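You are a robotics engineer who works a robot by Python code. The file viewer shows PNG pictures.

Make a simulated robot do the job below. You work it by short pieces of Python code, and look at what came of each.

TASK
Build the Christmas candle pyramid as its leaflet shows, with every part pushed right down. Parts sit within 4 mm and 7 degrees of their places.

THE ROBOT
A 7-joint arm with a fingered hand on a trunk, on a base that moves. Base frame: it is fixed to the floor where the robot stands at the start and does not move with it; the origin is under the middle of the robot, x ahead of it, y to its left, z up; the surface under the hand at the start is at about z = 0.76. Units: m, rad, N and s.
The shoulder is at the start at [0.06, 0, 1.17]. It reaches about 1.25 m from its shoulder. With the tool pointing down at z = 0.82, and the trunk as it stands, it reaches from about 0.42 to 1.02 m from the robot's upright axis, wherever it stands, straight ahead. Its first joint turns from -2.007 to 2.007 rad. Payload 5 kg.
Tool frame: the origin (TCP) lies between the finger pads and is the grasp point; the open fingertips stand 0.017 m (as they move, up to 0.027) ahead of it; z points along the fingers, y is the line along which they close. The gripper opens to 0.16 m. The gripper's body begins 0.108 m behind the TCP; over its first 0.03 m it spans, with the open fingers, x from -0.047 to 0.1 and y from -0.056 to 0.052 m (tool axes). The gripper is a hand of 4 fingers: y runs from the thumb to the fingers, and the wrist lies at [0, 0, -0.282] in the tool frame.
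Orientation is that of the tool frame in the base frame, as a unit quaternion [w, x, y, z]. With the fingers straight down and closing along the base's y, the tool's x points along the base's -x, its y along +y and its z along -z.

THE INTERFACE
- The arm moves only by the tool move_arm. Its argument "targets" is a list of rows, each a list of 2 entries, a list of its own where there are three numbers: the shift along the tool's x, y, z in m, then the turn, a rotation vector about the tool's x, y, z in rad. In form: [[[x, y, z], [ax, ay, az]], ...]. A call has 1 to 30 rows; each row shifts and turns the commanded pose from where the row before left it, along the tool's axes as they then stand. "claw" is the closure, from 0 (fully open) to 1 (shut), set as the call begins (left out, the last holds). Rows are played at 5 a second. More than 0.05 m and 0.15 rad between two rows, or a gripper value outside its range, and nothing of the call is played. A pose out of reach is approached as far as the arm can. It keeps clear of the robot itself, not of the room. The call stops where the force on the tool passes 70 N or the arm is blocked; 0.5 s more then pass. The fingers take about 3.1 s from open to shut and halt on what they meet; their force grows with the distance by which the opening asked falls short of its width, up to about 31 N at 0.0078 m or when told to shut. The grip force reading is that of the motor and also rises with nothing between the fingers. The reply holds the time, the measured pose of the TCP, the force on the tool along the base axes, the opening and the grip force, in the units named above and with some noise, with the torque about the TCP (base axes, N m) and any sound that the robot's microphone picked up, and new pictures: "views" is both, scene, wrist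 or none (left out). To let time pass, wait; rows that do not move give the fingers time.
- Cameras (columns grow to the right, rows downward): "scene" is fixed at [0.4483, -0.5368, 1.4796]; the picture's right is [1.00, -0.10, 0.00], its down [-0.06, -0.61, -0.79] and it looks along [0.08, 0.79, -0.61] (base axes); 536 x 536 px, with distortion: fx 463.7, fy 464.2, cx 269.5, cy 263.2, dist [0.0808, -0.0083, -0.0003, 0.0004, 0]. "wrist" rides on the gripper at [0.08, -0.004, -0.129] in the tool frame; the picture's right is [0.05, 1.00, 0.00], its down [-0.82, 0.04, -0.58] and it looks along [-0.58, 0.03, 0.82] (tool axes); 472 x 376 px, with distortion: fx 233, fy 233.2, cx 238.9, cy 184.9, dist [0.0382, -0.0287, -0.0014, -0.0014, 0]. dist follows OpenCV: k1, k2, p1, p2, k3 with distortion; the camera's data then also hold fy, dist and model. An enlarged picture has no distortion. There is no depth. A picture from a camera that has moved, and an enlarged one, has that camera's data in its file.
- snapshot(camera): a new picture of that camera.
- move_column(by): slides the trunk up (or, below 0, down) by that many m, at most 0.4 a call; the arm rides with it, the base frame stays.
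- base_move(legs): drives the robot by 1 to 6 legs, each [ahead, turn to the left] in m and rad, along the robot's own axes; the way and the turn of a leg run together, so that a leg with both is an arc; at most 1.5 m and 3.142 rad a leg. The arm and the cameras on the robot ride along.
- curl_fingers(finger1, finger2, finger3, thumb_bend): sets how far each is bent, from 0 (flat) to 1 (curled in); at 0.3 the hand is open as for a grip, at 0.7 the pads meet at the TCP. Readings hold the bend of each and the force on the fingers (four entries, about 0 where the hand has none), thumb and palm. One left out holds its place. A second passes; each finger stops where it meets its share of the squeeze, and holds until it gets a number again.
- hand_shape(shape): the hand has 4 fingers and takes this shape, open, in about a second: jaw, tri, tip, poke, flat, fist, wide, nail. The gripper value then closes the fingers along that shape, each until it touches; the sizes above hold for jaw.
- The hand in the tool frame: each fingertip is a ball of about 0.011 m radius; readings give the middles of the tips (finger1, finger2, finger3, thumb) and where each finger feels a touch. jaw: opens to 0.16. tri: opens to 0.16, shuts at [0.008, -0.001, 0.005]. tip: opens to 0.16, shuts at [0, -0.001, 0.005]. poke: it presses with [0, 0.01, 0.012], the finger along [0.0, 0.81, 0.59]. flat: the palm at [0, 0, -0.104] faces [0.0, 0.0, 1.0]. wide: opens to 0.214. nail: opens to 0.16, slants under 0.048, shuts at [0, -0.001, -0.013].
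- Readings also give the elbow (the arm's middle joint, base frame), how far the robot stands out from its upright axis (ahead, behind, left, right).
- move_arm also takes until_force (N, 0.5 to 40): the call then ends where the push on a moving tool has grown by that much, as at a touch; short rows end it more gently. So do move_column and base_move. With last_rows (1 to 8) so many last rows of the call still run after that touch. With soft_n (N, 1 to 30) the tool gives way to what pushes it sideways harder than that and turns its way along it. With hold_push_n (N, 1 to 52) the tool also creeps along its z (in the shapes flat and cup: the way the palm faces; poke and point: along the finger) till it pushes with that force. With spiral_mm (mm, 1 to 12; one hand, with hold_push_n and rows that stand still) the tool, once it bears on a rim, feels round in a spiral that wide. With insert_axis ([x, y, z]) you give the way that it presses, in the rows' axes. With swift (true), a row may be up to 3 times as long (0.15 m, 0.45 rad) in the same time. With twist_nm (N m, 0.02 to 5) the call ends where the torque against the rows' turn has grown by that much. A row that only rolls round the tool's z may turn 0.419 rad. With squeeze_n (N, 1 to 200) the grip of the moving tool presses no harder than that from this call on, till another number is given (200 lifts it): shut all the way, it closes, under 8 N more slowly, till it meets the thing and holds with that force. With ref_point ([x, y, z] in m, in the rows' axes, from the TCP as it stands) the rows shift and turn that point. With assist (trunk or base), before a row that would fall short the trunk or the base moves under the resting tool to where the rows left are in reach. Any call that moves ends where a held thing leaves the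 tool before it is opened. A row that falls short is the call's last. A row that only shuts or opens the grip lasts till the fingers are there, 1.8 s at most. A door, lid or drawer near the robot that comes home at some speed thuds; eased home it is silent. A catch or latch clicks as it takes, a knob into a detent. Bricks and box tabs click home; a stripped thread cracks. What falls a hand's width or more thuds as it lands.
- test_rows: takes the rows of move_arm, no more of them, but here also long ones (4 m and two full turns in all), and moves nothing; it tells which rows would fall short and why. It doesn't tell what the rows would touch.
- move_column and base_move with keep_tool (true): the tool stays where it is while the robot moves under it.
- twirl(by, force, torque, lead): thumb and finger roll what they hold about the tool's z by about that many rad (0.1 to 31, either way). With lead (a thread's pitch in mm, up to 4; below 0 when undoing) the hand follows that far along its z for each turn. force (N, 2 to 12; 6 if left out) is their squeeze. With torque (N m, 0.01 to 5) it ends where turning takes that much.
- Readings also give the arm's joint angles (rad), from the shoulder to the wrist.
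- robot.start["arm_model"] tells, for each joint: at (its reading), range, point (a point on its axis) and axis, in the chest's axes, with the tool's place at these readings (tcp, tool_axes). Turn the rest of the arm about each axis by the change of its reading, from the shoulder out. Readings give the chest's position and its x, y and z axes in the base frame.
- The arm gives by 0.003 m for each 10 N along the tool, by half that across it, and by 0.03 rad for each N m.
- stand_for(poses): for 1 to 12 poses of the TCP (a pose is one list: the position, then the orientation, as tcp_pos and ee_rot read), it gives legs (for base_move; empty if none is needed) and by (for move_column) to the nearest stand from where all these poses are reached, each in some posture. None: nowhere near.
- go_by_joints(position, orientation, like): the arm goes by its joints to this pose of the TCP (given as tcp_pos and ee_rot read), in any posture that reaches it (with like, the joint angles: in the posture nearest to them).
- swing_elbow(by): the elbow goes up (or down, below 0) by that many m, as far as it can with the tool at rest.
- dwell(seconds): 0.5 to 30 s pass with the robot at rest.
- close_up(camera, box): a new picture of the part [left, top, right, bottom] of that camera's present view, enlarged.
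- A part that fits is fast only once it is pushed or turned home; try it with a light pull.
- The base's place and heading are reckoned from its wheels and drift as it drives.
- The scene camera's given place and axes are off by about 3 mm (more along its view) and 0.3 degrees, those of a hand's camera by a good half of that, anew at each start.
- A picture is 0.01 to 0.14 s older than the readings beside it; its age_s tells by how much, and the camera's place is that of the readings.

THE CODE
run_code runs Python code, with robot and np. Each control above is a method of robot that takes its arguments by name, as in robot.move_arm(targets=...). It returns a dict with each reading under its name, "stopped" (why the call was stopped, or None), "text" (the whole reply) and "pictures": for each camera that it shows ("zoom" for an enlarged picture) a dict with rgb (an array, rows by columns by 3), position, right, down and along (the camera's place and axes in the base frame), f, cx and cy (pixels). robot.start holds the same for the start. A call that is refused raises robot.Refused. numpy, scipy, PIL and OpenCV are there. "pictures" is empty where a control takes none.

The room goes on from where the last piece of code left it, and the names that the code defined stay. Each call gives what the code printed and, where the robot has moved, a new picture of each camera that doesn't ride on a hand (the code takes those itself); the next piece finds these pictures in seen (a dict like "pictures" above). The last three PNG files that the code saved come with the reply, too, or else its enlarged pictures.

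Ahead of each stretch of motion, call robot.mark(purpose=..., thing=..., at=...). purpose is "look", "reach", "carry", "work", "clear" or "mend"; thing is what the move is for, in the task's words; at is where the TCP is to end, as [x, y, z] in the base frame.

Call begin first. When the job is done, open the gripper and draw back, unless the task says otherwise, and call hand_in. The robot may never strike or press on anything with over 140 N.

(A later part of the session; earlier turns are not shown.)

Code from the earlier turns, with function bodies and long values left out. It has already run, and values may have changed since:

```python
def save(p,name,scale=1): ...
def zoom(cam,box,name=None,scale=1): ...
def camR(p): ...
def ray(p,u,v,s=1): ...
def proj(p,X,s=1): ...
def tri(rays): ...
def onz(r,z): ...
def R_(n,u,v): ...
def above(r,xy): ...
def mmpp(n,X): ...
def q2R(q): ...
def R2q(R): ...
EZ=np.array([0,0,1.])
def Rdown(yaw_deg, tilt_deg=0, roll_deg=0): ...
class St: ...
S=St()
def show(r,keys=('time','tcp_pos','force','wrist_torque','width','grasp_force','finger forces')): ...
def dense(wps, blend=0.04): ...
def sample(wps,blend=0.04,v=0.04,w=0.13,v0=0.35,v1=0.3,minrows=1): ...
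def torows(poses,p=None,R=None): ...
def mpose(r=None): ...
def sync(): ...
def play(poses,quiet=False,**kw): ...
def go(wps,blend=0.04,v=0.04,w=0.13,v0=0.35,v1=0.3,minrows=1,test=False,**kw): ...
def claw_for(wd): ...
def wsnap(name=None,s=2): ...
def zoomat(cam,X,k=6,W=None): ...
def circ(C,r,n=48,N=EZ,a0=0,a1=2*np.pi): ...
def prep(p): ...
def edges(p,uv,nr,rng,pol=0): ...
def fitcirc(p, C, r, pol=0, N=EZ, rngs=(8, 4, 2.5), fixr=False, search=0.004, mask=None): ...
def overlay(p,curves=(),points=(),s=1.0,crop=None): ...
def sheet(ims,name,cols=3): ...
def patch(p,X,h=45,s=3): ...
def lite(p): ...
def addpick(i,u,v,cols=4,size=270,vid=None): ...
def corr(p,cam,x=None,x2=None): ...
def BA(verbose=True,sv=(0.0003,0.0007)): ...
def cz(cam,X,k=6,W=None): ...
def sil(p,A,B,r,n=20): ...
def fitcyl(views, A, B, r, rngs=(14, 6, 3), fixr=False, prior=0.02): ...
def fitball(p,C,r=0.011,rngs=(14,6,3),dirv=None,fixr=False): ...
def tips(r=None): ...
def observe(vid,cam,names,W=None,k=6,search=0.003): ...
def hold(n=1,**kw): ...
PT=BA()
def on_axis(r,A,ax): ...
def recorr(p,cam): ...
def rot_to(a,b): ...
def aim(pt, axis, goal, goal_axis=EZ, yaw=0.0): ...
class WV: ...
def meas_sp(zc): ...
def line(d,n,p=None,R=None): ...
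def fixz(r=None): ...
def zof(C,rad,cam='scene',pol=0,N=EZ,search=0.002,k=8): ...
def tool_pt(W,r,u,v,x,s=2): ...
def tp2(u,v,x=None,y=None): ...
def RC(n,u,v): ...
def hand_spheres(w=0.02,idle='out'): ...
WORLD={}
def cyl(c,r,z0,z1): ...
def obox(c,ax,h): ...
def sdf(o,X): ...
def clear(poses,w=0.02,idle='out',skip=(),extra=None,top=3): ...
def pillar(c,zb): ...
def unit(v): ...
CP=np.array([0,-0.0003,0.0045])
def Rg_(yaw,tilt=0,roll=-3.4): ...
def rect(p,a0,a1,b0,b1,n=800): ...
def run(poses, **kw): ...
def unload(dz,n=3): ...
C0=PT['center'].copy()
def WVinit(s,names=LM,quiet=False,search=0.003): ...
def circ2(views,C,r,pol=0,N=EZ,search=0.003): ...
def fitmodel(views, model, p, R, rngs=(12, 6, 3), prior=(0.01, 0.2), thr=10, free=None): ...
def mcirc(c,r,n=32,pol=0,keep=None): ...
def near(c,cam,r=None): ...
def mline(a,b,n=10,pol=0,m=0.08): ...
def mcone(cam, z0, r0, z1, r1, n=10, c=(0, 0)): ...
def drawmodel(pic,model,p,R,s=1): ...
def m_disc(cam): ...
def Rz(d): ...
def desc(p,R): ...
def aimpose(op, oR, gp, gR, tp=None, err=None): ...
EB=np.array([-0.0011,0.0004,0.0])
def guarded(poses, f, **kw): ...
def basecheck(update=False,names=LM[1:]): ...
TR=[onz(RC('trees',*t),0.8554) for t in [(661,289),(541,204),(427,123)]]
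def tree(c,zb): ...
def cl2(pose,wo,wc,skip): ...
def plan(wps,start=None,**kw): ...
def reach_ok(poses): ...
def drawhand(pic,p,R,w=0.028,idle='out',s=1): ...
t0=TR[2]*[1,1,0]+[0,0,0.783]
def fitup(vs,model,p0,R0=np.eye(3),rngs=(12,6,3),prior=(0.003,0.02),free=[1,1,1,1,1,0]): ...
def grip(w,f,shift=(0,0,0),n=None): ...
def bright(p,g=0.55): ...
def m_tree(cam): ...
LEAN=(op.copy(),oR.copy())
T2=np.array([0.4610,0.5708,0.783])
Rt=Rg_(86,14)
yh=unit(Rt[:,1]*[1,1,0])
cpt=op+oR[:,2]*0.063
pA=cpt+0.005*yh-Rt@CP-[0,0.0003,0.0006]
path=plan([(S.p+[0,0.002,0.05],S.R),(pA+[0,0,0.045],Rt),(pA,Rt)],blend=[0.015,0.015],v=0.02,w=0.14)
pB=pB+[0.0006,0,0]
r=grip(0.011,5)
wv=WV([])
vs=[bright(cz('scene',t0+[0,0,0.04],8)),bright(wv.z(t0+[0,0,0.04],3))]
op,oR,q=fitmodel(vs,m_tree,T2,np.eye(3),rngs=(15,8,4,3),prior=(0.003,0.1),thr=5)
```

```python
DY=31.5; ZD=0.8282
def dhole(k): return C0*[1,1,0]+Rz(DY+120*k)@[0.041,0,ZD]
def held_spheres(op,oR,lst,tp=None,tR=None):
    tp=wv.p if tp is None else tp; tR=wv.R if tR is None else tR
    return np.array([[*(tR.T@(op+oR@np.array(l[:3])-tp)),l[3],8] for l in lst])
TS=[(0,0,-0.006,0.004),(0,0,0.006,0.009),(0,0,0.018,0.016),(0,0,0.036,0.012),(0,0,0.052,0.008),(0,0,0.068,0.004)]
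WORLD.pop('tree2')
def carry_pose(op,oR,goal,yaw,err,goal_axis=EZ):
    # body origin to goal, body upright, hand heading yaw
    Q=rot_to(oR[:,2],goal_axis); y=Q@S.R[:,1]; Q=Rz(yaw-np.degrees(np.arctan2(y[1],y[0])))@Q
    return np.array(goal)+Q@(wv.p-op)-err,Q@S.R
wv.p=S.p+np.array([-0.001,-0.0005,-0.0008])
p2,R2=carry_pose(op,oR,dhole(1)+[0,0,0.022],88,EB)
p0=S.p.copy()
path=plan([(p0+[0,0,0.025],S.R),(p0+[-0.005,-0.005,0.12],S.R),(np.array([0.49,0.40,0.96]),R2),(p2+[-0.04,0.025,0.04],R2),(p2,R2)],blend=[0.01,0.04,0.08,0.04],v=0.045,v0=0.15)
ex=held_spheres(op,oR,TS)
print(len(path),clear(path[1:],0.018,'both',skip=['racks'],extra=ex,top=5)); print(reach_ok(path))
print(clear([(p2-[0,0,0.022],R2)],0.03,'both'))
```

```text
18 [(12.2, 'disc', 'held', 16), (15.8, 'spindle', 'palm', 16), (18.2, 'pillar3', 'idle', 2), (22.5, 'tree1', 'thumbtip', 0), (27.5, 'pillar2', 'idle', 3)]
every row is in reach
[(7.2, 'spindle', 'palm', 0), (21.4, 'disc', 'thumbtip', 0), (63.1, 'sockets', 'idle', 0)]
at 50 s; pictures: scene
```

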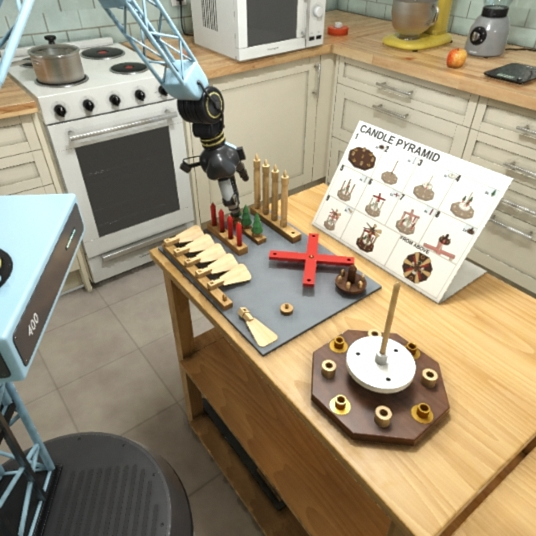

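```python
p2,R2=carry_pose(op,oR,dhole(1)+[0,0,0.022],80,EB)
path=plan([(p0+[0,0,0.025],S.R),(p0+[-0.005,-0.005,0.12],S.R),(np.array([0.49,0.40,0.96]),R2),(p2+[-0.04,0.025,0.04],R2),(p2,R2)],blend=[0.01,0.04,0.08,0.04],v=0.045,v0=0.15)
robot.mark(purpose='carry',thing='tree',at=(p2-[0,0,0.022]).tolist())
r=play(path)
wv=WV()
g=dhole(1)+[0,0,0.022]
vs=[bright(cz('scene',g+[0,0,0.01],8),0.8),bright(wv.z(g+[0,0,0.02],3),0.7)]
op,oR,q=fitmodel(vs,m_tree,g,np.eye(3),rngs=(25,15,8,4,3),prior=(0.003,0.1),thr=5); print(desc(op,oR),q,'in tool',1000*wv.R.T@(op+oR@[0,0,0.047]-wv.p))
sheet([drawmodel(v,m_tree,op,oR,1.4) for v in vs],'z1.png')
```

```text
stopped: None | time=54.6 tcp_pos=[0.6639, 0.02, 0.899] force=[0.6, 0.1, -0.4] wrist_torque=[0.02, -0.01, 0.01] width=0.0159 grasp_force=4.7 finger forces=[0.0, 3.9, 0.0, 0.0, 3.8, 0.0]
  rows 18 err mm [-0.9149  0.4533  0.1586] mrad [-0.6015  1.8598  0.0622]
   ['touch: [-, [-0.0005, 0.0088, 0.008], -, [0.0009, -0.0102, 0.007]]', "joints allow a turn about the tool's z of: [5.585, -2.793]"]
view fit ['P_far', 'P_left', 'P_near', 'C_fl', 'C_nl'] res 0.08 true-cmd [-1.2  1.   1.4] [-1.6  2.1  2. ]
p=[0.6658 0.019  0.8496] axis=[0.0072 0.0081 0.9999] yaw=-0.7 {'med': 0.26, 'inl': 75, 'n': 95, 'sd': [0.09, 0.07, 0.06, 1.36, 2.34, 40.0]} in tool [-1.7214 -0.979   4.1728]
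at 55 s; pictures: scene, z1.png
```

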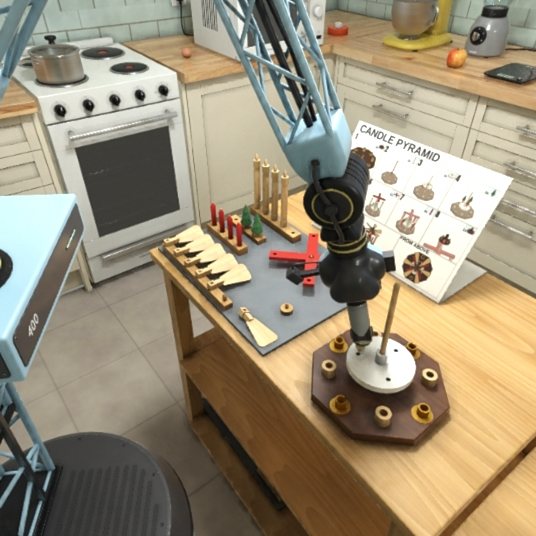

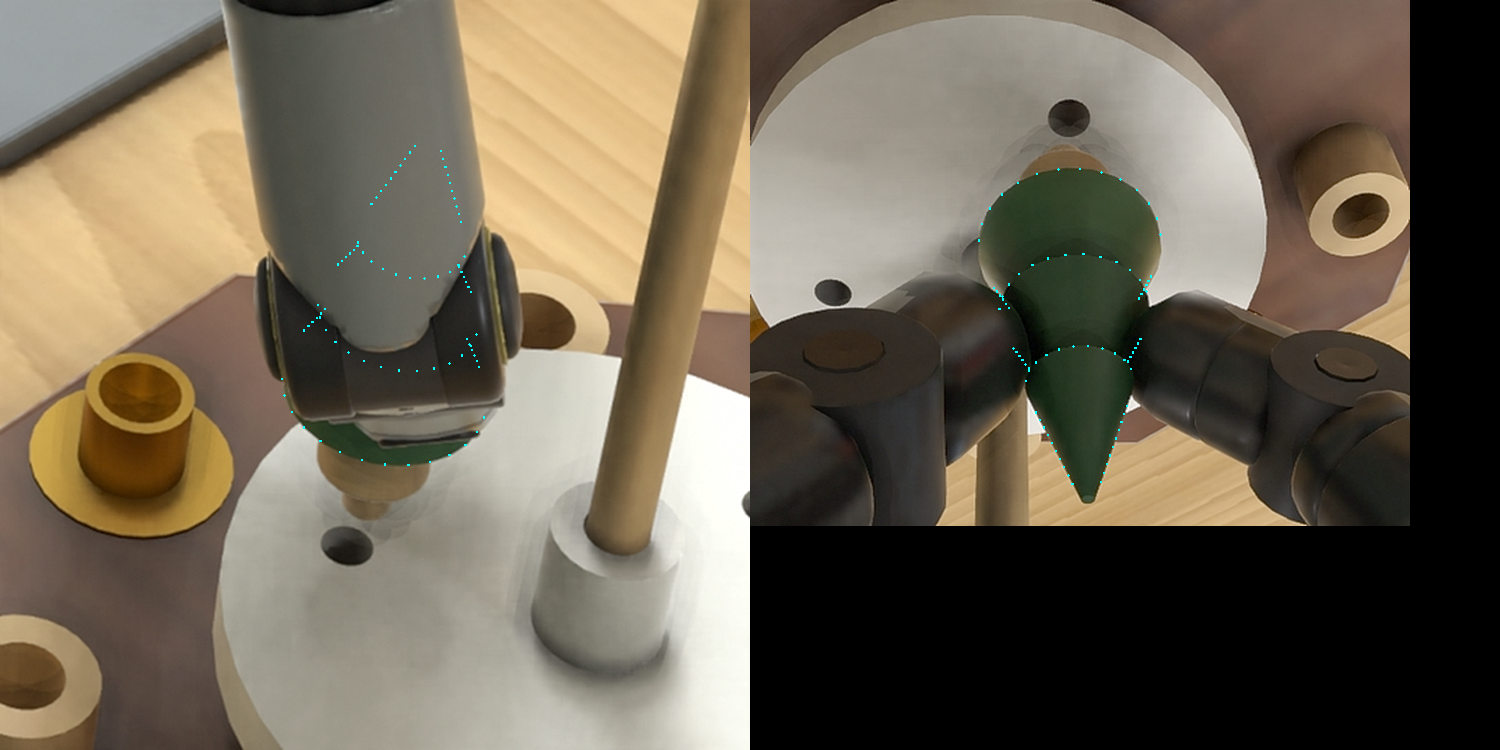

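```python
def m_tree(cam):
    nr=near([0,0,0],cam)
    o=mcone(cam,0.052,0.0077,0.070,0.0016)+mcone(cam,0.036,0.0118,0.043,0.0085,6)
    o+=[mcirc([0,0,0.0498],0.0084,24,keep=nr),mcirc([0,0,0.0337],0.0124,28,keep=nr),mcirc([0,0,0.0165],0.016,36,keep=nr),mcirc([0,0,0],0.009,36,keep=nr)]
    if np.linalg.norm(cam)>0.4: o+=mcone(cam,-0.0088,0.004,-0.005,0.004,8)
    return o
def meas_tree(g,k,draw=True):
    wv=WV(); vs=[bright(cz('scene',g+[0,0,0.005],8),0.8),bright(wv.z(g+[0,0,0.02],3),0.7)]
    op,oR,q=fitmodel(vs,m_tree,g,np.eye(3),rngs=(15,8,4,3),prior=(0.003,0.1),thr=5); print(desc(op,oR),q,'in tool',1000*wv.R.T@(op+oR@[0,0,0.047]-wv.p))
    H,e,o=circ2(vs,dhole(k),0.0042,1); print('hole',H,e,o)
    if draw: sheet([drawmodel(v,lambda c:m_tree(c)+[mcirc([0,0,-0.01],0.0032,16),mcirc(oR.T@(H-op),0.0042,16)],op,oR,1.3) for v in vs],'z1.png')
    return wv,op,oR,H
wv,op,oR,H=meas_tree(op,1)
print('peg tip - hole',1000*(op-0.01*oR[:,2]-H))
```

```text
view fit ['P_far', 'P_left', 'P_near', 'C_fl', 'C_nl'] res 0.08 true-cmd [-1.2  1.   1.4] [-1.6  2.1  2.1]
p=[0.6662 0.0188 0.85  ] axis=[-0.0088  0.0114  0.9999] yaw=-6.3 {'med': 0.32, 'inl': 95, 'n': 122, 'sd': [0.05, 0.06, 0.07, 1.2, 1.47, 40.01]} in tool [-1.463  -1.0183  3.6876]
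hole [0.6648 0.0205 0.8282] [0.06, 0.06] [(np.float64(4.19), 1.0), (np.float64(4.21), 1.0)]
peg tip - hole [ 1.5369 -1.7817 11.8152]
at 55 s; pictures: z1.png
```

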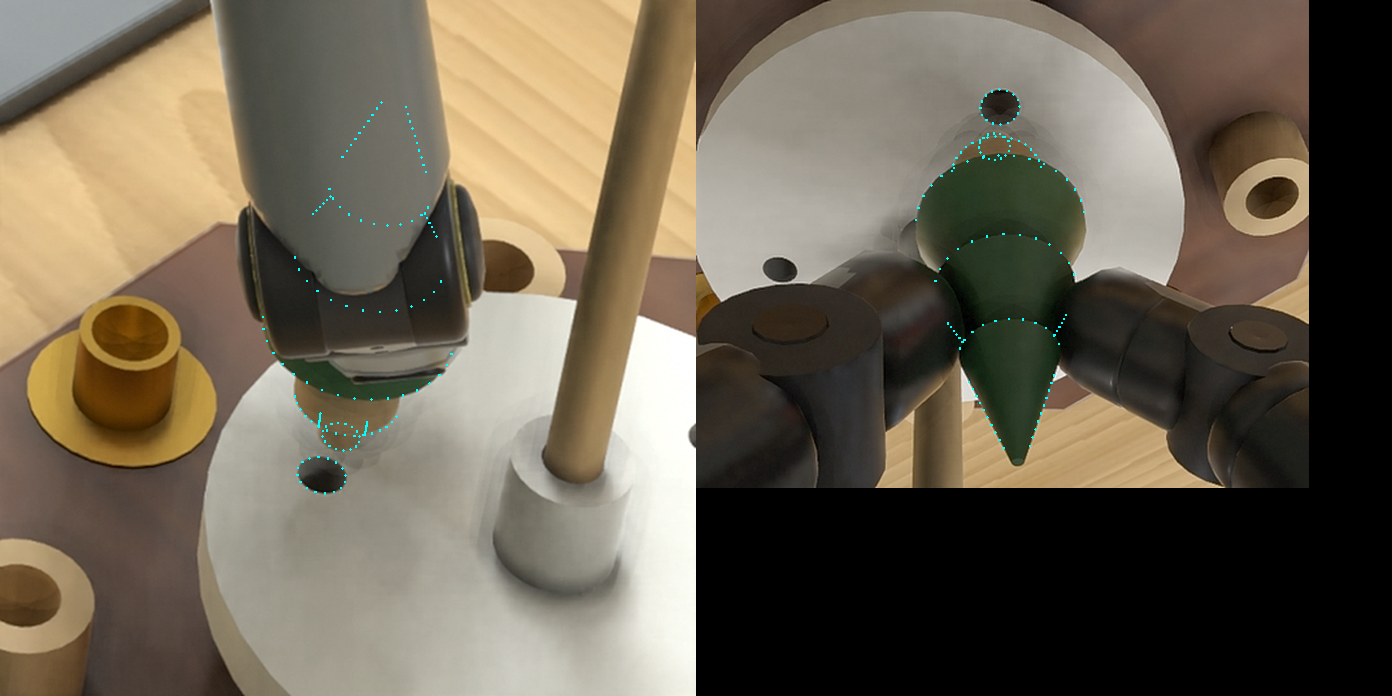

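```python
def toward(pt,axis,goal,level=True):
    Q=rot_to(axis,EZ) if level else np.eye(3)
    return S.p+(np.array(goal)+Q@(wv.p-pt)-wv.p),Q@S.R
tip=op-0.01*oR[:,2]
r=go([toward(tip,oR[:,2],H+[0,0,0.002])],minrows=2)
wv,op,oR,H2=meas_tree(H+[0,0,0.012],1,draw=False)
tip=op-0.01*oR[:,2]; d=tip-H; print('peg tip - hole',1000*d)
if np.hypot(*d[:2])<0.0012:
    p1=S.p-d*[1,1,0]-[0,0,0.0008]
    r=guarded([(p1,S.R)]+line([0,0,-0.015],6,p1),4)
    wv,op,oR,H2=meas_tree(H+[0,0,0.001],1)
```

```text
stopped: None | time=55.4 tcp_pos=[0.6645, 0.0197, 0.8892] force=[0.2, -0.3, -0.6] wrist_torque=[-0.02, 0.01, 0.01] width=0.0159 grasp_force=5.2 finger forces=[0.1, 3.8, 0.1, 0.0, 3.7, 0.1]
  rows 2 err mm [ 0.6935 -0.9435  0.1354] mrad [-3.2728 -1.6643 -0.7809]
   ['touch: [-, [0.0, 0.0088, 0.008], -, [0.0013, -0.0104, 0.0075]]', "joints allow a turn about the tool's z of: [5.585, -2.793]"]
view fit ['P_far', 'P_left', 'P_near', 'C_fl', 'C_nl'] res 0.1 true-cmd [ 1. -1.  1.] [-3.9 -1.3 -1.1]
p=[0.6646 0.0205 0.8405] axis=[ 0.0018 -0.0008  1.    ] yaw=0.1 {'med': 0.25, 'inl': 98, 'n': 123, 'sd': [0.06, 0.06, 0.05, 1.07, 1.35, 40.0]} in tool [0.7967 0.5883 2.5017]
hole [0.6659 0.0236 0.8241] [0.28, 0.28] [(np.float64(4.04), 0.71), (np.float64(4.07), 0.41)]
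peg tip - hole [-0.1404 -0.0133  2.3602]
stopped: stopped in row 7: the force on the tool changed by as much as was asked; the commanded pose now lies on the row's line, as far along as the tool got | time=57.6 tcp_pos=[0.6638, 0.0211, 0.8756] force=[-0.2, 0.6, 1.6] wrist_torque=[-0.01, -0.01, 0.0] width=0.0159 grasp_force=4.7 finger forces=[0.0, 4.4, 0.0, 0.0, 4.5, 0.0]
  rows 7 err mm [-0.1468  0.4432  2.3354] mrad [-3.2728 -1.6643 -0.7809]
   ['touch: [-, [0.0004, 0.0081, 0.0078], -, [0.0012, -0.0102, 0.007]]', "joints allow a turn about the tool's z of: [5.585, -2.793]", "stopped in row 7: the force on the tool changed by as much as was asked; the commanded pose now lies on the row's line, as far along as the tool got"]
  cmd now [0.6639 0.0207 0.8756] t 0.07
view fit ['P_far', 'P_left', 'P_near', 'C_fl', 'C_nl'] res 0.06 true-cmd [0.9 2.3 0.9] [-2.7 -1.6  0.7]
p=[0.6648 0.0213 0.8256] axis=[0.0299 0.0052 0.9995] yaw=-1.5 {'med': 0.5, 'inl': 84, 'n': 122, 'sd': [0.05, 0.07, 0.08, 1.82, 1.72, 39.98]} in tool [-0.595  -1.4277  4.0985]
hole [0.6621 0.0202 0.8298] [0.35, 0.35] [(np.float64(3.92), 0.43), (np.float64(4.05), 0.51)]
at 58 s; pictures: scene, z1.png
```

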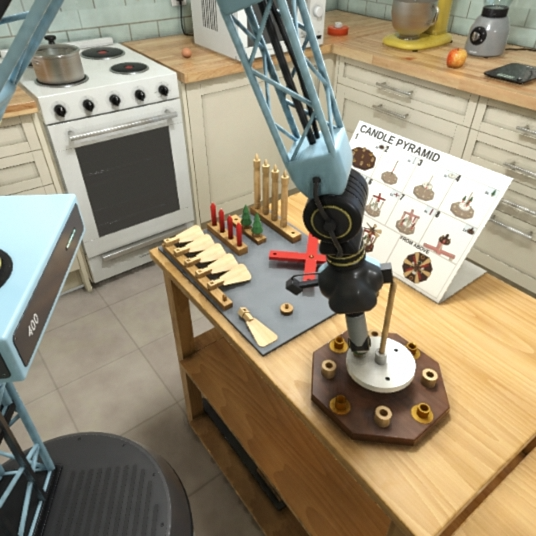

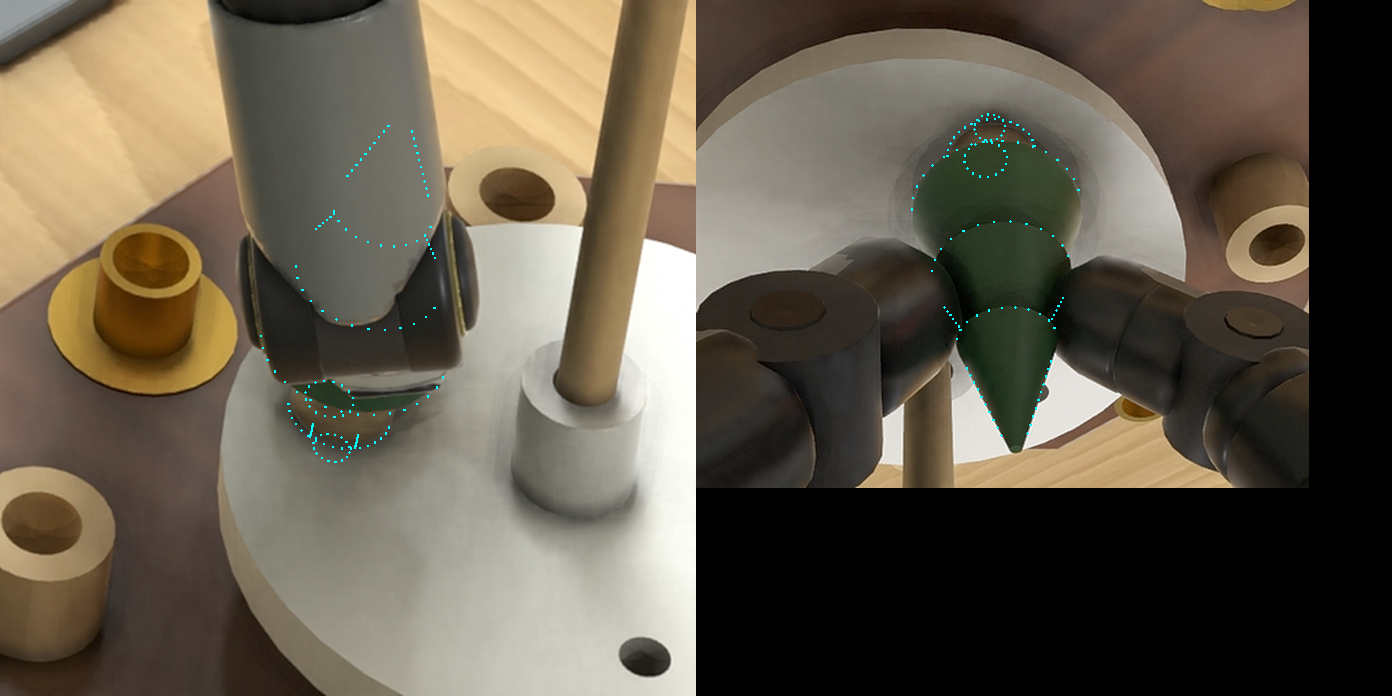

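```python
WORLD['ptree1']=tree(dhole(1),ZD)
ZG=0.0455
def nailH(w): 
    D=w-0.008
    return np.array([[sx*0.007,-.0155-.5*D-0.003,0.0155,0.003,1] for sx in(-1,0,1)]+[[sx*0.006,.013+.5*D+0.003,0.0155,0.003,3] for sx in(-1,0,1)])
_hs=hand_spheres
def hand_spheres(w=0.02,idle='out',_hs=_hs): return np.vstack([_hs(w,idle),nailH(w)])
TR[1]=TR[1]+[0.0001,-0.0005,0]; TR[0]=0.5*(TR[0]+PT['tr1'])
for tilt in (12,15,18):
    b=[]
    for yaw in list(range(94,110,2))+list(range(160,178,1)):
        R=Rg_(yaw,tilt); pg=TR[1]*[1,1,0]+[0,0,0.783+ZG]-R@CP
        c=cl2((pg,R),0.027,0.016,['tree1']); b.append((c[0],yaw,c[1],c[2]))
    b.sort(reverse=True); print(tilt,b[:4])
Rt=Rg_(167,15); pg=TR[1]*[1,1,0]+[0,0,0.783+ZG]-Rt@CP-[-0.0004,0.0003,0.0005]
pre=unload(0.002); p1=pre[-1][0]; xh=unit(S.R[:,0]*[1,1,0])
path=plan([(p1+0.03*xh+[0,0,0.045],S.R),(np.array([0.52,0.28,0.98]),Rg_(125,15)),(pg+[-0.015,-0.03,0.13],Rt),(pg+[0,0,0.045],Rt)],start=pre[-1],blend=[0.025,0.1,0.05],v0=0.25,v=0.045)
print(len(path),clear(path,0.027,'out',top=4),clear(path[:3],0.027,'both',top=2))
print(clear(line([0,0,-0.045],10,pg+[0,0,0.045],Rt),0.027,'out',skip=['tree1'],top=5))
print(clear(line([0,0,0.1],20,pg,Rt),0.016,'both',skip=['tree1'],top=5))
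```

```text
12 [(6.2, 171, 'candle2', 'idle'), (6.2, 166, 'candle2', 'idle'), (6.1, 167, 'candle2', 'idle'), (6.0, 170, 'candle2', 'idle')]
15 [(6.3, 170, 'candle2', 'idle'), (6.1, 169, 'candle2', 'idle'), (6.1, 166, 'candle2', 'idle'), (6.0, 168, 'candle2', 'idle')]
18 [(6.4, 169, 'candle3', 'idle'), (6.4, 168, 'candle2', 'idle'), (6.3, 167, 'candle2', 'idle'), (6.3, 166, 'candle2', 'idle')]
18 [(5.2, 'ptree1', 'thumbtip', 0), (14.5, 'tree1', 'f2tip', 17), (19.4, 'pillar0', 'thumb', 17), (23.0, 'spindle', 'palm', 0)] [(5.2, 'ptree1', 'thumbtip', 0), (23.0, 'spindle', 'palm', 0)]
[(8.4, 'tree0', 'thumb', 9), (10.8, 'candle2', 'f2', 9), (16.1, 'candle3', 'idle', 9), (19.4, 'pillar0', 'thumb', 0), (21.3, 'pillar1', 'palm', 9)]
[(7.7, 'candle2', 'idle', 0), (8.7, 'candle3', 'idle', 0), (9.9, 'tree0', 'thumb', 0), (18.7, 'blade4', 'idle', 0), (22.8, 'pillar0', 'thumb', 0)]
at 58 s; pictures: none, as the robot has not moved
```

```python
robot.mark(purpose='clear',thing='tree',at=p1.tolist())
r=play(pre,claw=claw_for(0.028),quiet=True)
robot.mark(purpose='reach',thing='tree',at=pg.tolist())
r=play(path)
def check_disc(trees):
    global DY
    pic=cz('scene',C0*[1,1,0]+[0,0,0.845],5)
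    dp,dR,q=fitmodel([pic],m_disc,[C0[0],C0[1],ZD],Rz(DY),rngs=(20,12,6,3),prior=(0.001,0.1),free=[1,1,0,1,1,1]); print('disc',desc(dp,dR),q)
    DY=np.degrees(np.arctan2(dR[1,0],dR[0,0])); ims=[drawmodel(pic,m_disc,dp,dR)]
    for k in trees:
        h=dp+dR@Rz(120*k)@[0.041,0,0]; pz=bright(cz('scene',h+[0,0,0.03],9),0.8)
        tp_,tR,q=fitmodel([pz],lambda c:m_tree(c)[:-2],h,dR,rngs=(12,6,3),free=[0,0,1,1,1,0],prior=(0.003,0.03),thr=5); print('tree',k,'above disc mm',round(1000*(tp_-h)[2],2),tR[:,2],q); ims.append(drawmodel(pz,m_tree,tp_,tR))
    sheet(ims,'z2.png',4); return dp,dR
dp,dR=check_disc([1])
wv=WV([]); t0=TR[1]*[1,1,0]+[0,0,0.783]
vs=[bright(cz('scene',t0+[0,0,0.04],6)),bright(wv.z(t0+[0,0,0.045],4))]
op,oR,q=fitmodel(vs[1:],m_tree,t0,np.eye(3),rngs=(15,8,4,3),free=[1,1,0,0,0,0],thr=5); print(desc(op,oR),q,1000*(op-t0))
sheet([drawmodel(v,m_tree,op,oR) for v in vs],'z1.png')
```

```text
stopped: None | time=62.9 tcp_pos=[0.4857, 0.5265, 0.876] force=[0.9, 0.2, -0.2] wrist_torque=[-0.02, 0.0, 0.0] width=0.0275 grasp_force=0.1 finger forces=[0.0, 0.0, 0.0, 0.0, 0.1, 0.1]
  rows 18 err mm [-1.7999 -0.3392 -1.3562] mrad [ 3.9777 -2.8757  2.7348]
   ["joints allow a turn about the tool's z of: [6.109, -1.92]"]
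disc p=[0.7006 0.0011 0.8282] axis=[-0.0201  0.0121  0.9997] yaw=30.9 {'med': 0.25, 'inl': 179, 'n': 185, 'sd': [0.02, 0.03, 0.4, 1.08, 1.12, 1.13]}
tree 1 above disc mm -1.08 [-0.0083  0.0273  0.9996] {'med': 0.48, 'inl': 66, 'n': 91, 'sd': [1.2, 1.2, 0.11, 2.11, 1.01, 12.0]}
view fit [] res None true-cmd [-1.8 -0.3 -1.4] [ 4.  -2.9  2.7]
p=[0.486  0.5283 0.783 ] axis=[0. 0. 1.] yaw=0.0 {'med': 0.37, 'inl': 65, 'n': 82, 'sd': [0.02, 0.03, 4.0, 80.0, 80.0, 80.0]} [-1.3762  0.0065  0.    ]
at 63 s; pictures: scene, z2.png, z1.png
```

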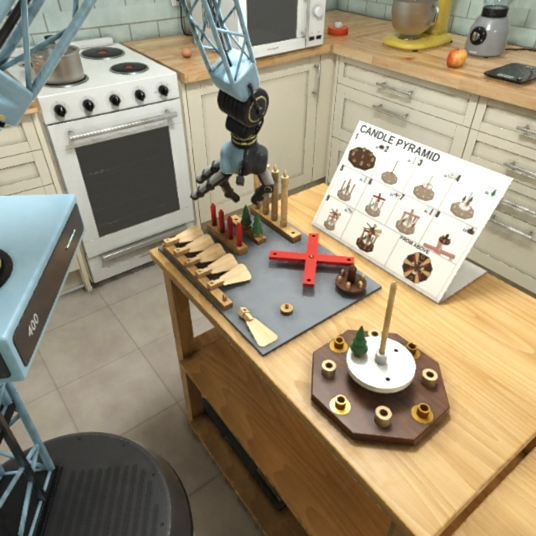

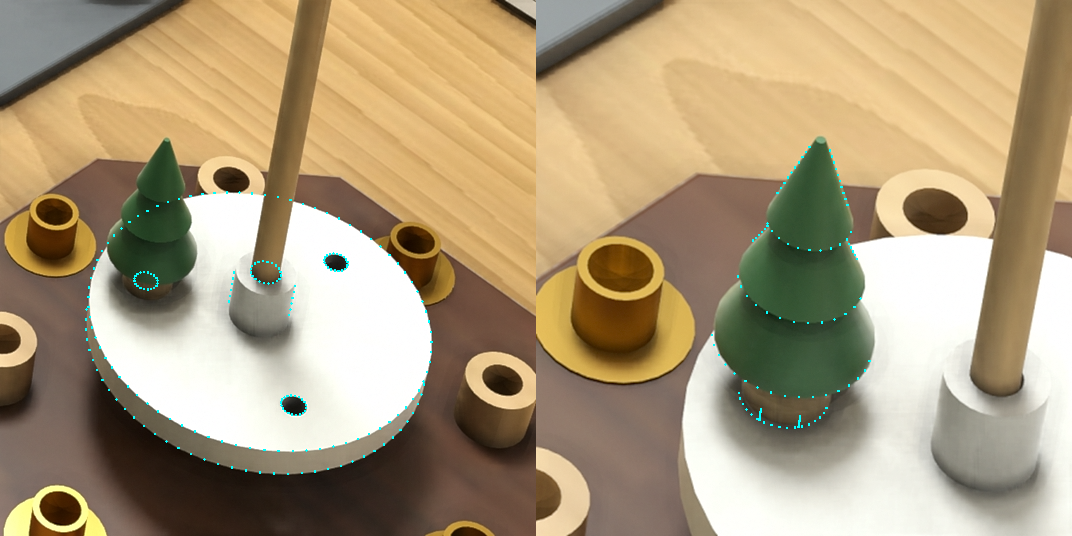

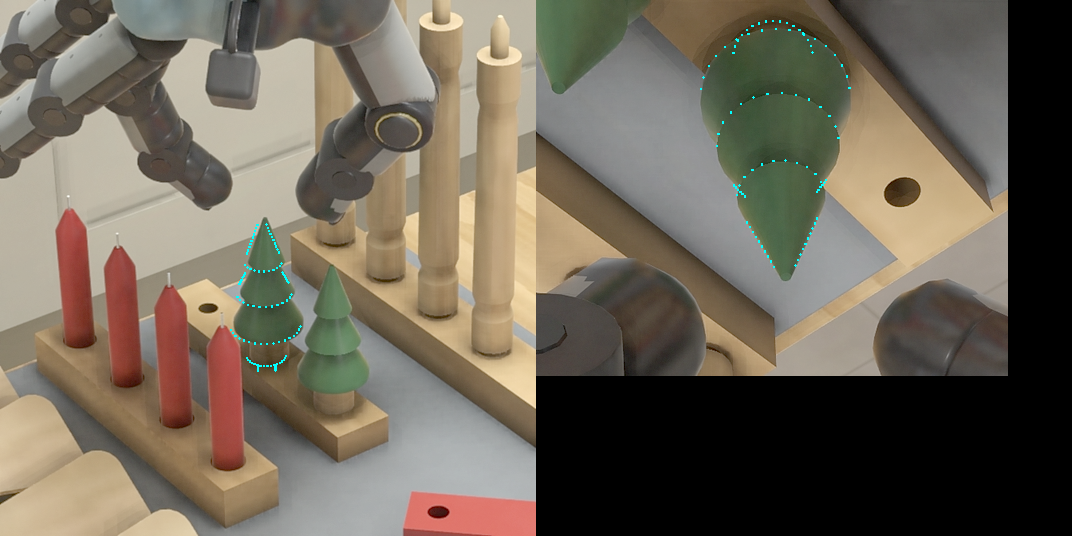

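```python
d=op+[0,0,ZG]-(wv.p+wv.R@CP); print(1000*d)
pg=S.p+[d[0],0.0005,0]; pg[2]=0.783+ZG-(Rt@CP)[2]+0.0005
r=go([(pg,Rt)],v=0.018)
wv=WV([]); vs=[bright(cz('scene',t0+[0,0,0.04],8)),bright(wv.z(t0+[0,0,0.04],3))]
op,oR,q=fitmodel(vs[1:],m_tree,t0,np.eye(3),rngs=(15,8,4,3),free=[1,1,0,0,0,0],thr=5); print(desc(op,oR),q,'in tool',1000*wv.R.T@(op+[0,0,ZG]-wv.p))
r=grip(0.012,5)
wv=WV([]); vs=[bright(cz('scene',t0+[0,0,0.04],8)),bright(wv.z(t0+[0,0,0.04],3))]
op,oR,q=fitmodel(vs,m_tree,t0,np.eye(3),rngs=(15,8,4,3),prior=(0.003,0.1),thr=5); print(desc(op,oR),q,'in tool',1000*wv.R.T@(op+oR@[0,0,0.047]-wv.p))
sheet([drawmodel(v,m_tree,op,oR) for v in vs],'z1.png')
```

```text
[  0.0143   0.6276 -43.1492]
stopped: None | time=64.2 tcp_pos=[0.486, 0.5267, 0.8304] force=[0.6, 0.5, 0.3] wrist_torque=[-0.01, 0.04, 0.01] width=0.0275 grasp_force=0.1 finger forces=[0.0, 0.1, 0.0, 0.0, 0.0, 0.0]
  rows 4 err mm [-1.5142 -0.6392 -2.9562] mrad [ 3.9777 -2.8757  2.7348]
   ["joints allow a turn about the tool's z of: [6.109, -1.92]"]
view fit [] res None true-cmd [-1.5 -0.6 -3. ] [ 4.  -2.9  2.7]
p=[0.485  0.5262 0.783 ] axis=[0. 0. 1.] yaw=0.0 {'med': 0.43, 'inl': 69, 'n': 90, 'sd': [0.02, 0.04, 4.0, 80.0, 80.0, 80.0]} in tool [1.1907 0.7353 1.6895]
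stopped: None | time=65.3 tcp_pos=[0.486, 0.5267, 0.8308] force=[-0.6, 0.9, 0.4] wrist_torque=[0.02, -0.01, 0.0] width=0.0143 grasp_force=3.6 finger forces=[0.1, 3.1, 0.0, 0.1, 2.8, 0.0]
  rows 1 err mm [-1.5142 -0.6392 -2.5562] mrad [ 5.5234 -1.6357  2.9021]
   ['mean force: [0.13, 0.02, 0.21]', 'touch: [-, [0.002, 0.0092, 0.0085], -, [0.0029, -0.0112, 0.007]]', "joints allow a turn about the tool's z of: [6.109, -1.92]"]
view fit [] res None true-cmd [-1.5 -0.6 -2.6] [ 5.5 -1.6  2.9]
p=[0.4881 0.5271 0.7849] axis=[-0.0382 -0.0598  0.9975] yaw=-2.8 {'med': 1.01, 'inl': 63, 'n': 126, 'sd': [0.08, 0.17, 0.17, 2.96, 2.91, 39.95]} in tool [ 1.8924 -0.7411 -1.5951]
at 65 s; pictures: scene, z1.png
```

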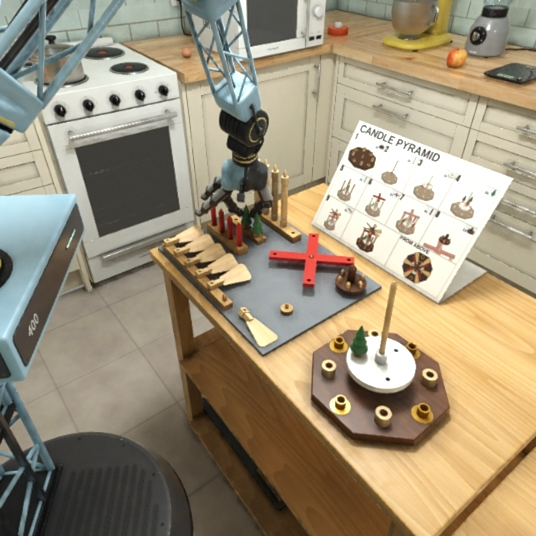

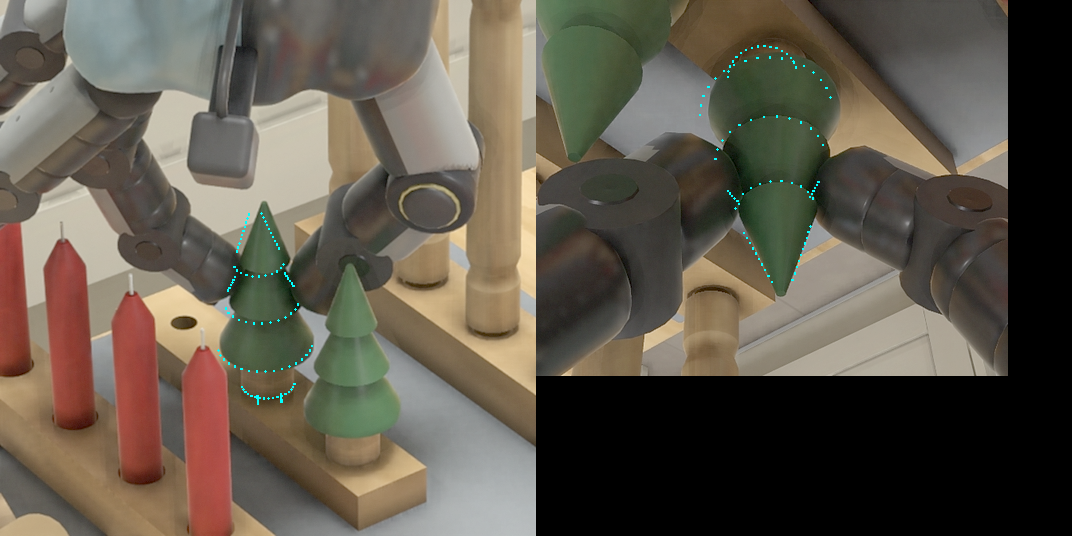

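```python
pz=bright(cz('scene',t0+[0,0,0.04],10))
mt=lambda c:m_tree(c)[:-2]
a,b,q=fitmodel([pz],mt,t0,np.eye(3),rngs=(10,6,3),prior=(0.001,0.1),thr=5,free=[1,0,1,1,1,0]); print('scene',desc(a,b),q)
o=ray(pz,*proj(pz,a+0.0724*b[:,2])); print('tip on z=.8554',onz(o,0.8554),'orig',TR[1])
pw=bright(wv.z(t0+[0,0,0.04],3))
a2,b2,q=fitmodel([pw],mt,t0+[-0.0015,-0.001,-0.002],np.eye(3),rngs=(15,10,6,3),prior=(0.01,0.1),thr=5); print('wrist',desc(a2,b2),q,'in tool',1000*wv.R.T@(a2+b2@[0,0,0.047]-wv.p))
sheet([drawmodel(pz,mt,a,b,1.3),drawmodel(pw,mt,a2,b2,1.3)],'z1.png')
print(S.last['fingertips'])
```

```text
scene p=[0.4877 0.5283 0.783 ] axis=[0.0123 0.001  0.9999] yaw=-0.0 {'med': 0.49, 'inl': 73, 'n': 88, 'sd': [0.09, 0.4, 0.1, 3.28, 1.73, 40.0]}
tip on z=.8554 [0.4886 0.5283 0.8554] orig [0.4874 0.5283 0.8554]
wrist p=[0.4856 0.5269 0.7817] axis=[0.0094 0.0009 1.    ] yaw=-2.0 {'med': 0.23, 'inl': 49, 'n': 51, 'sd': [0.13, 0.22, 0.36, 7.42, 2.48, 39.99]} in tool [ 0.289  -0.1333  2.1281]
[[0.0298, 0.1173, -0.0085], [0.0003, 0.0171, 0.006], [-0.0303, 0.1162, -0.0078], [0.0005, -0.0207, 0.0037]]
at 65 s; pictures: z1.png
```

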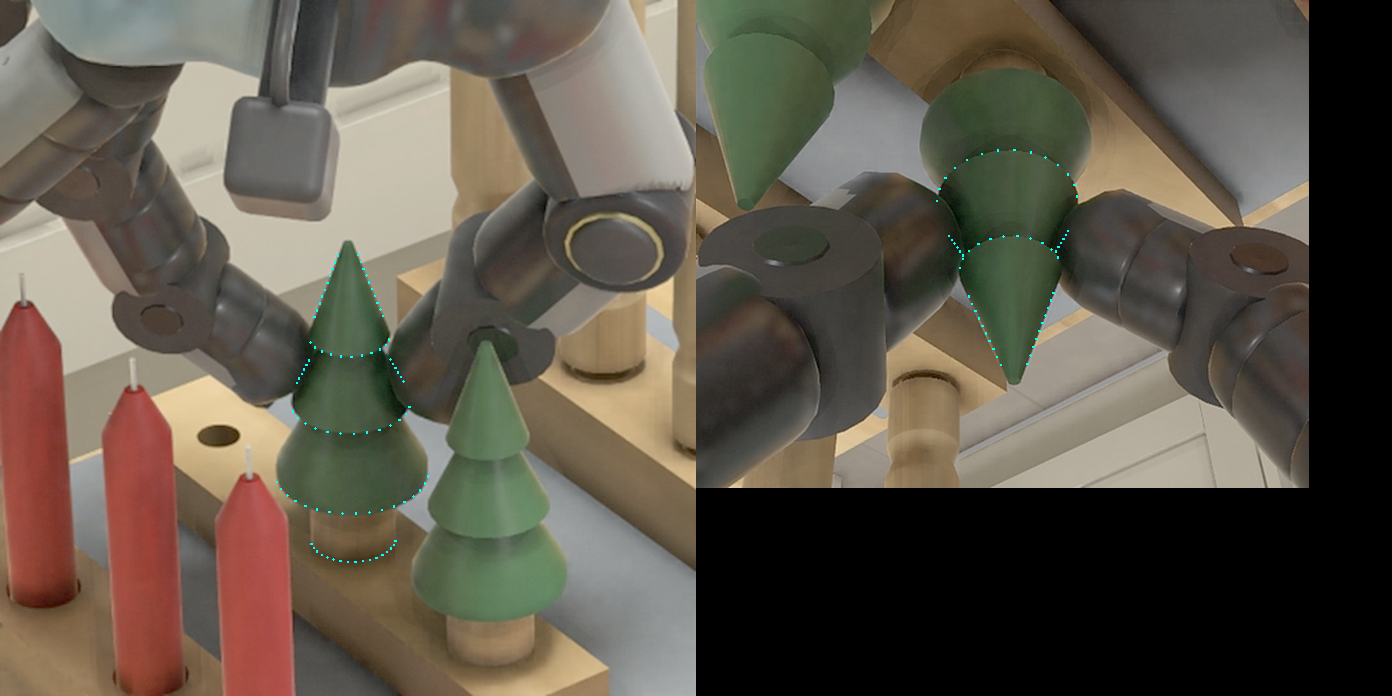

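```python
WORLD.pop('tree1')
WORLD['spindle']=[cyl(C0,0.005,0.8,0.9),cyl(C0+[-0.002,0.001,0],0.006,0.9,1.011),cyl(C0,0.012,0.78,0.8155)]
op,oR=a2,b2
H=dp+dR@Rz(240)@[0.041,0,0]; print(H)
p2,R2=carry_pose(op,oR,H+[0,0,0.022],175,EB)
p0=S.p.copy()
path=plan([(p0+[0,0,0.025],S.R),(p0+[0,-0.003,0.12],S.R),(np.array([0.48,0.33,0.97]),S.R),(np.array([0.57,-0.10,0.96]),R2),(p2+[-0.01,-0.025,0.035],R2),(p2,R2)],blend=[0.01,0.04,0.08,0.1,0.03],v=0.045,v0=0.15)
ex=held_spheres(op,oR,TS)
print(len(path),clear(path,0.016,'both',skip=['racks'],extra=ex,top=5)); print(reach_ok(path))
print(clear([(p2-[0,0,0.024],R2)],0.03,'both'))
```

```text
[ 0.7013 -0.0399  0.8287]
22 [(8.3, 'candle3', 'idle', 0), (11.6, 'candle2', 'idle', 0), (12.7, 'disc', 'held', 21), (13.6, 'tree0', 'thumb', 0), (17.7, 'mat', 'held', 0)]
every row is in reach
[(12.0, 'spindle', 'palm', 0), (26.6, 'disc', 'thumbtip', 0), (32.8, 'ptree1', 'f2tip', 0)]
at 65 s; pictures: scene
```

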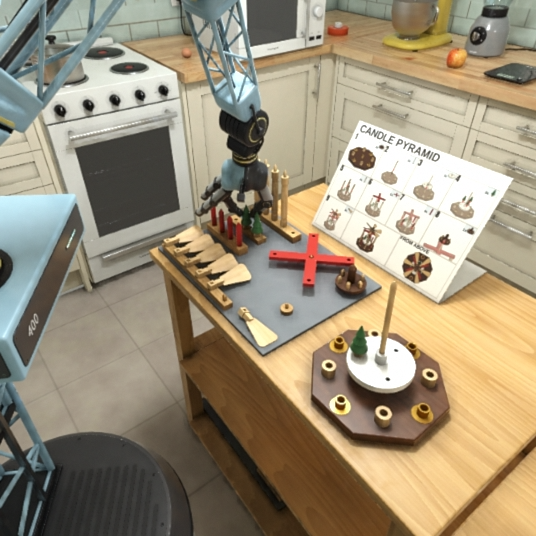

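```python
robot.mark(purpose='carry',thing='tree',at=(p2-[0,0,0.022]).tolist())
r=play(path)
wv,op,oR,H2=meas_tree(H+[0,0,0.021],2)
print('peg tip - hole',1000*(op-0.01*oR[:,2]-H2),1000*(H2-H))
```

```text
stopped: stopped in row 13: the held thing left the tool; the commanded pose is now the measured one | time=68.3 tcp_pos=[0.5096, 0.1781, 0.9659] force=[0.2, 0.7, 0.2] wrist_torque=[-0.03, 0.01, 0.0] width=0.0114 grasp_force=0.2 finger forces=[0.1, 0.0, 0.0, 0.0, 0.1, 0.1]
  rows 22 err mm [-192.7056  218.6933   66.059 ] mrad [  1.5767   4.4914 -72.8092]
   ["joints allow a turn about the tool's z of: [6.283, -1.396]", 'heard: thud', 'stopped in row 13: the held thing left the tool; the commanded pose is now the measured one']
view fit [] res None true-cmd [-192.7  218.7   66.1] [  1.6   4.5 -72.8]
p=[ 0.7047 -0.0359  0.8511] axis=[-0.006 -0.235  0.972] yaw=-1.1 {'med': 0.12, 'inl': 9, 'n': 11, 'sd': [1.18, 1.0, 1.16, 20.48, 38.16, 39.89]} in tool [ 199.4067 -231.5536    4.6303]
hole [ 0.7014 -0.04    0.8289] [0.18, 0.18] [(np.float64(4.19), 1.0), (np.float64(4.2), 0.02)]
peg tip - hole [ 3.3794  6.4097 12.543 ] [ 0.1435 -0.0992  0.1661]
at 69 s; pictures: scene, z1.png
```

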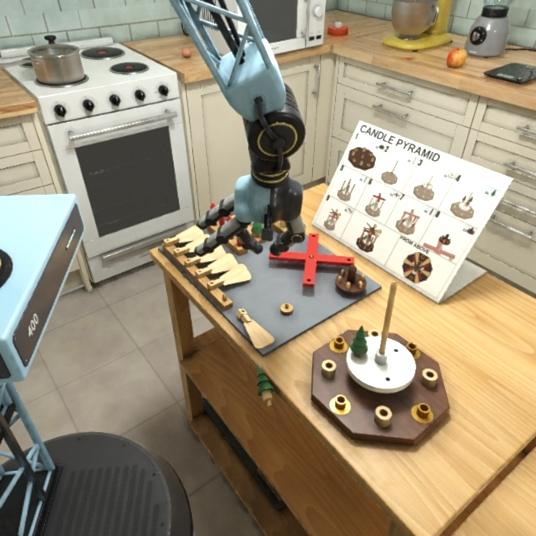

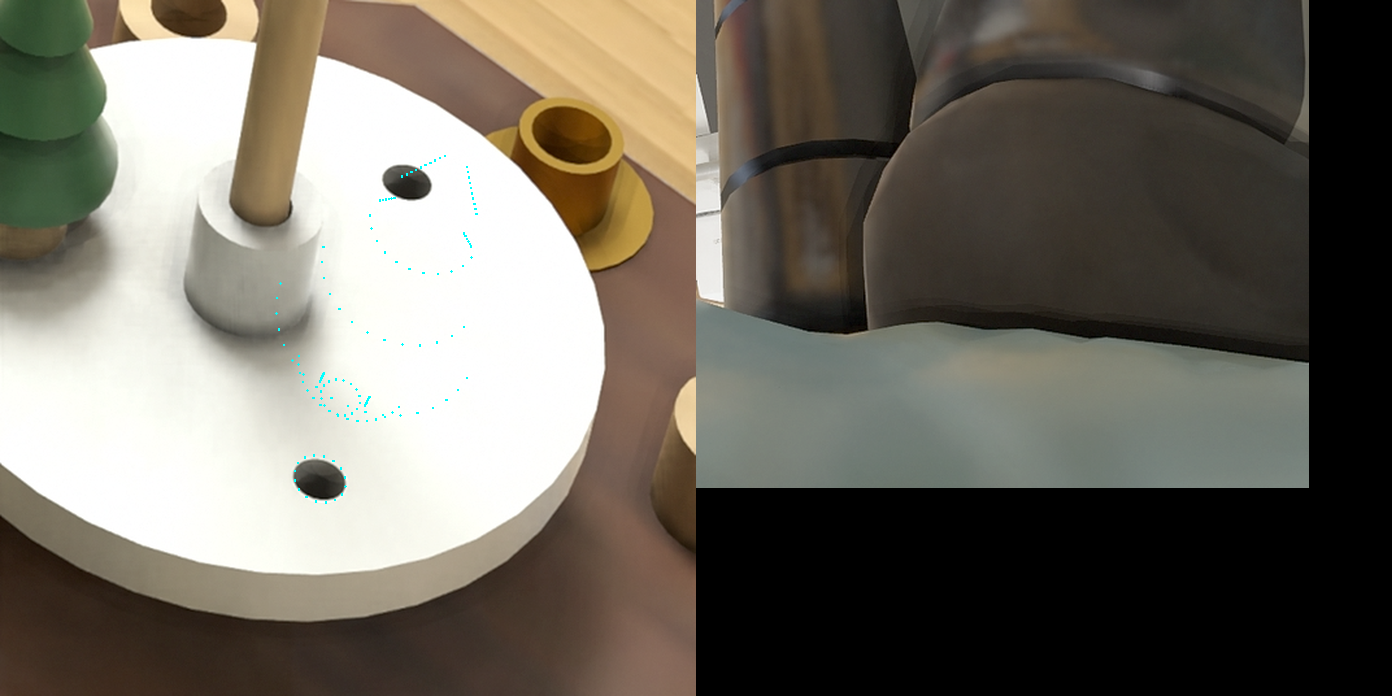

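```python
sync()
s=robot.snapshot(camera='scene')['pictures']['scene']; save(s,'z1.png',1.8)
W=wsnap('w.png')
```

```text
at 70 s; pictures: z1.png, w.png
```

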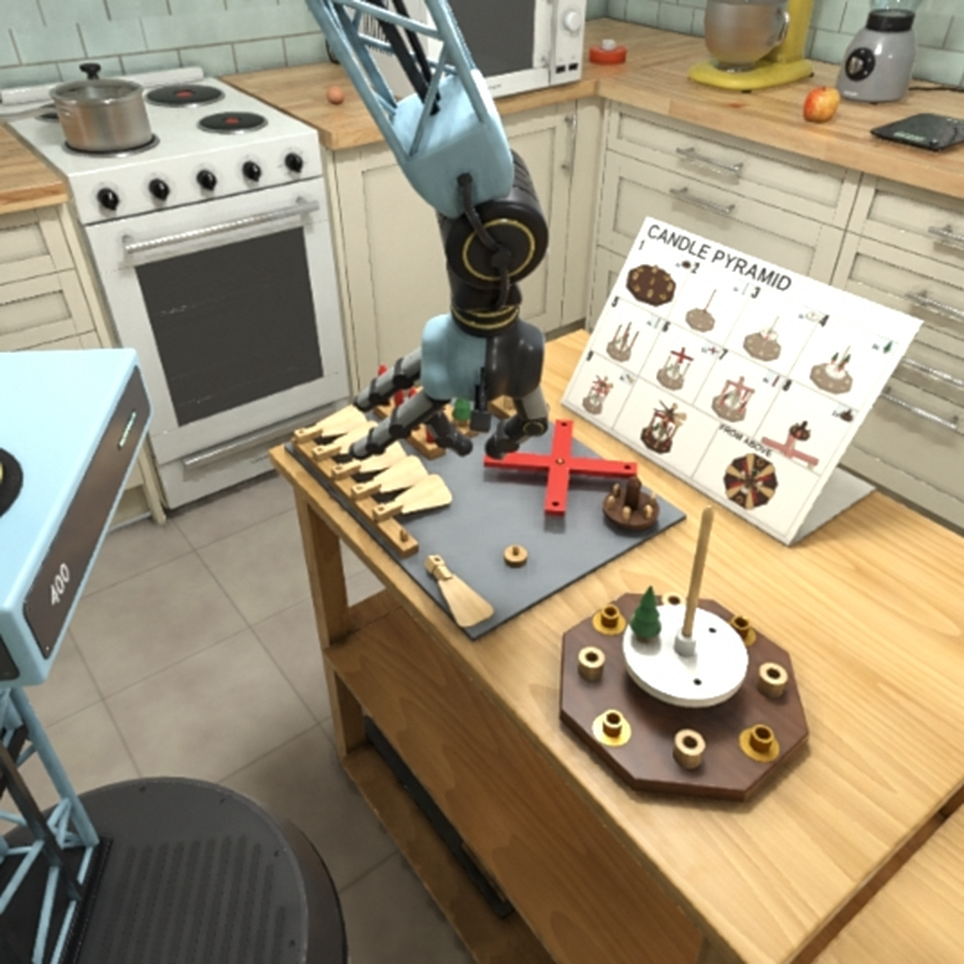

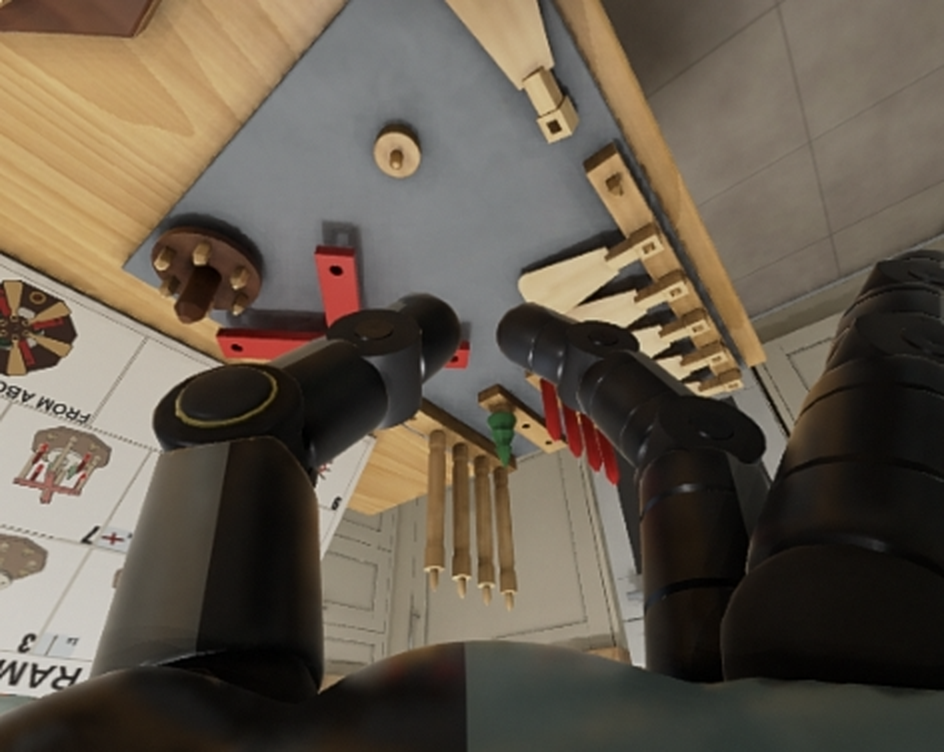

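```python
r=robot.dwell(seconds=1.0); print(r['text']); S.last=r
a=zoom('scene',[130,330,336,536]); save(bright(a,0.7),'z1.png',1.6)
b=zoom('scene',[330,400,536,536]); save(bright(b,0.7),'z2.png',1.2)
```

```text
time: 70.8
tcp_pos: [0.51, 0.1758, 0.9658]
ee_rot: [0.086, -0.64, 0.756, 0.106]
force: [0.7, 0.3, -0.3]
mean force: [-0.11, 0.19, 0.05]
wrist_torque: [-0.03, -0.02, 0.03]
width: 0.0114
grasp_force: 0.1
shape: tip
bend: [0.01, 0.67, 0.01, 0.67]
finger forces: [0.1, 0.1, 0.0, 0.0, 0.0, 0.0]
fingertips: [[0.0298, 0.1261, -0.0152], [-0.0002, 0.0158, 0.0057], [-0.0305, 0.1254, -0.0151], [0.0002, -0.0184, 0.0038]]
joint angles: [0.257, 0.393, 0.538, 2.313, 0.171, 0.431, -2.889]
elbow: [0.2817, -0.0356, 1.6169]
trunk travel left (down, up): [-0.525, 0.465]
robot x, y, heading: [0.0003, -0.0026, -0.001]
stands out: [0.586, 0.31, 0.35, 0.35]
chest position: [-0.0001, 0.0011, 1.1709]
chest axes: [[1.0, 0.0, -0.0001], [0.0, 1.0, -0.0001], [0.0001, 0.0001, 1.0]]
at 71 s; pictures: scene, z1.png, z2.png
```

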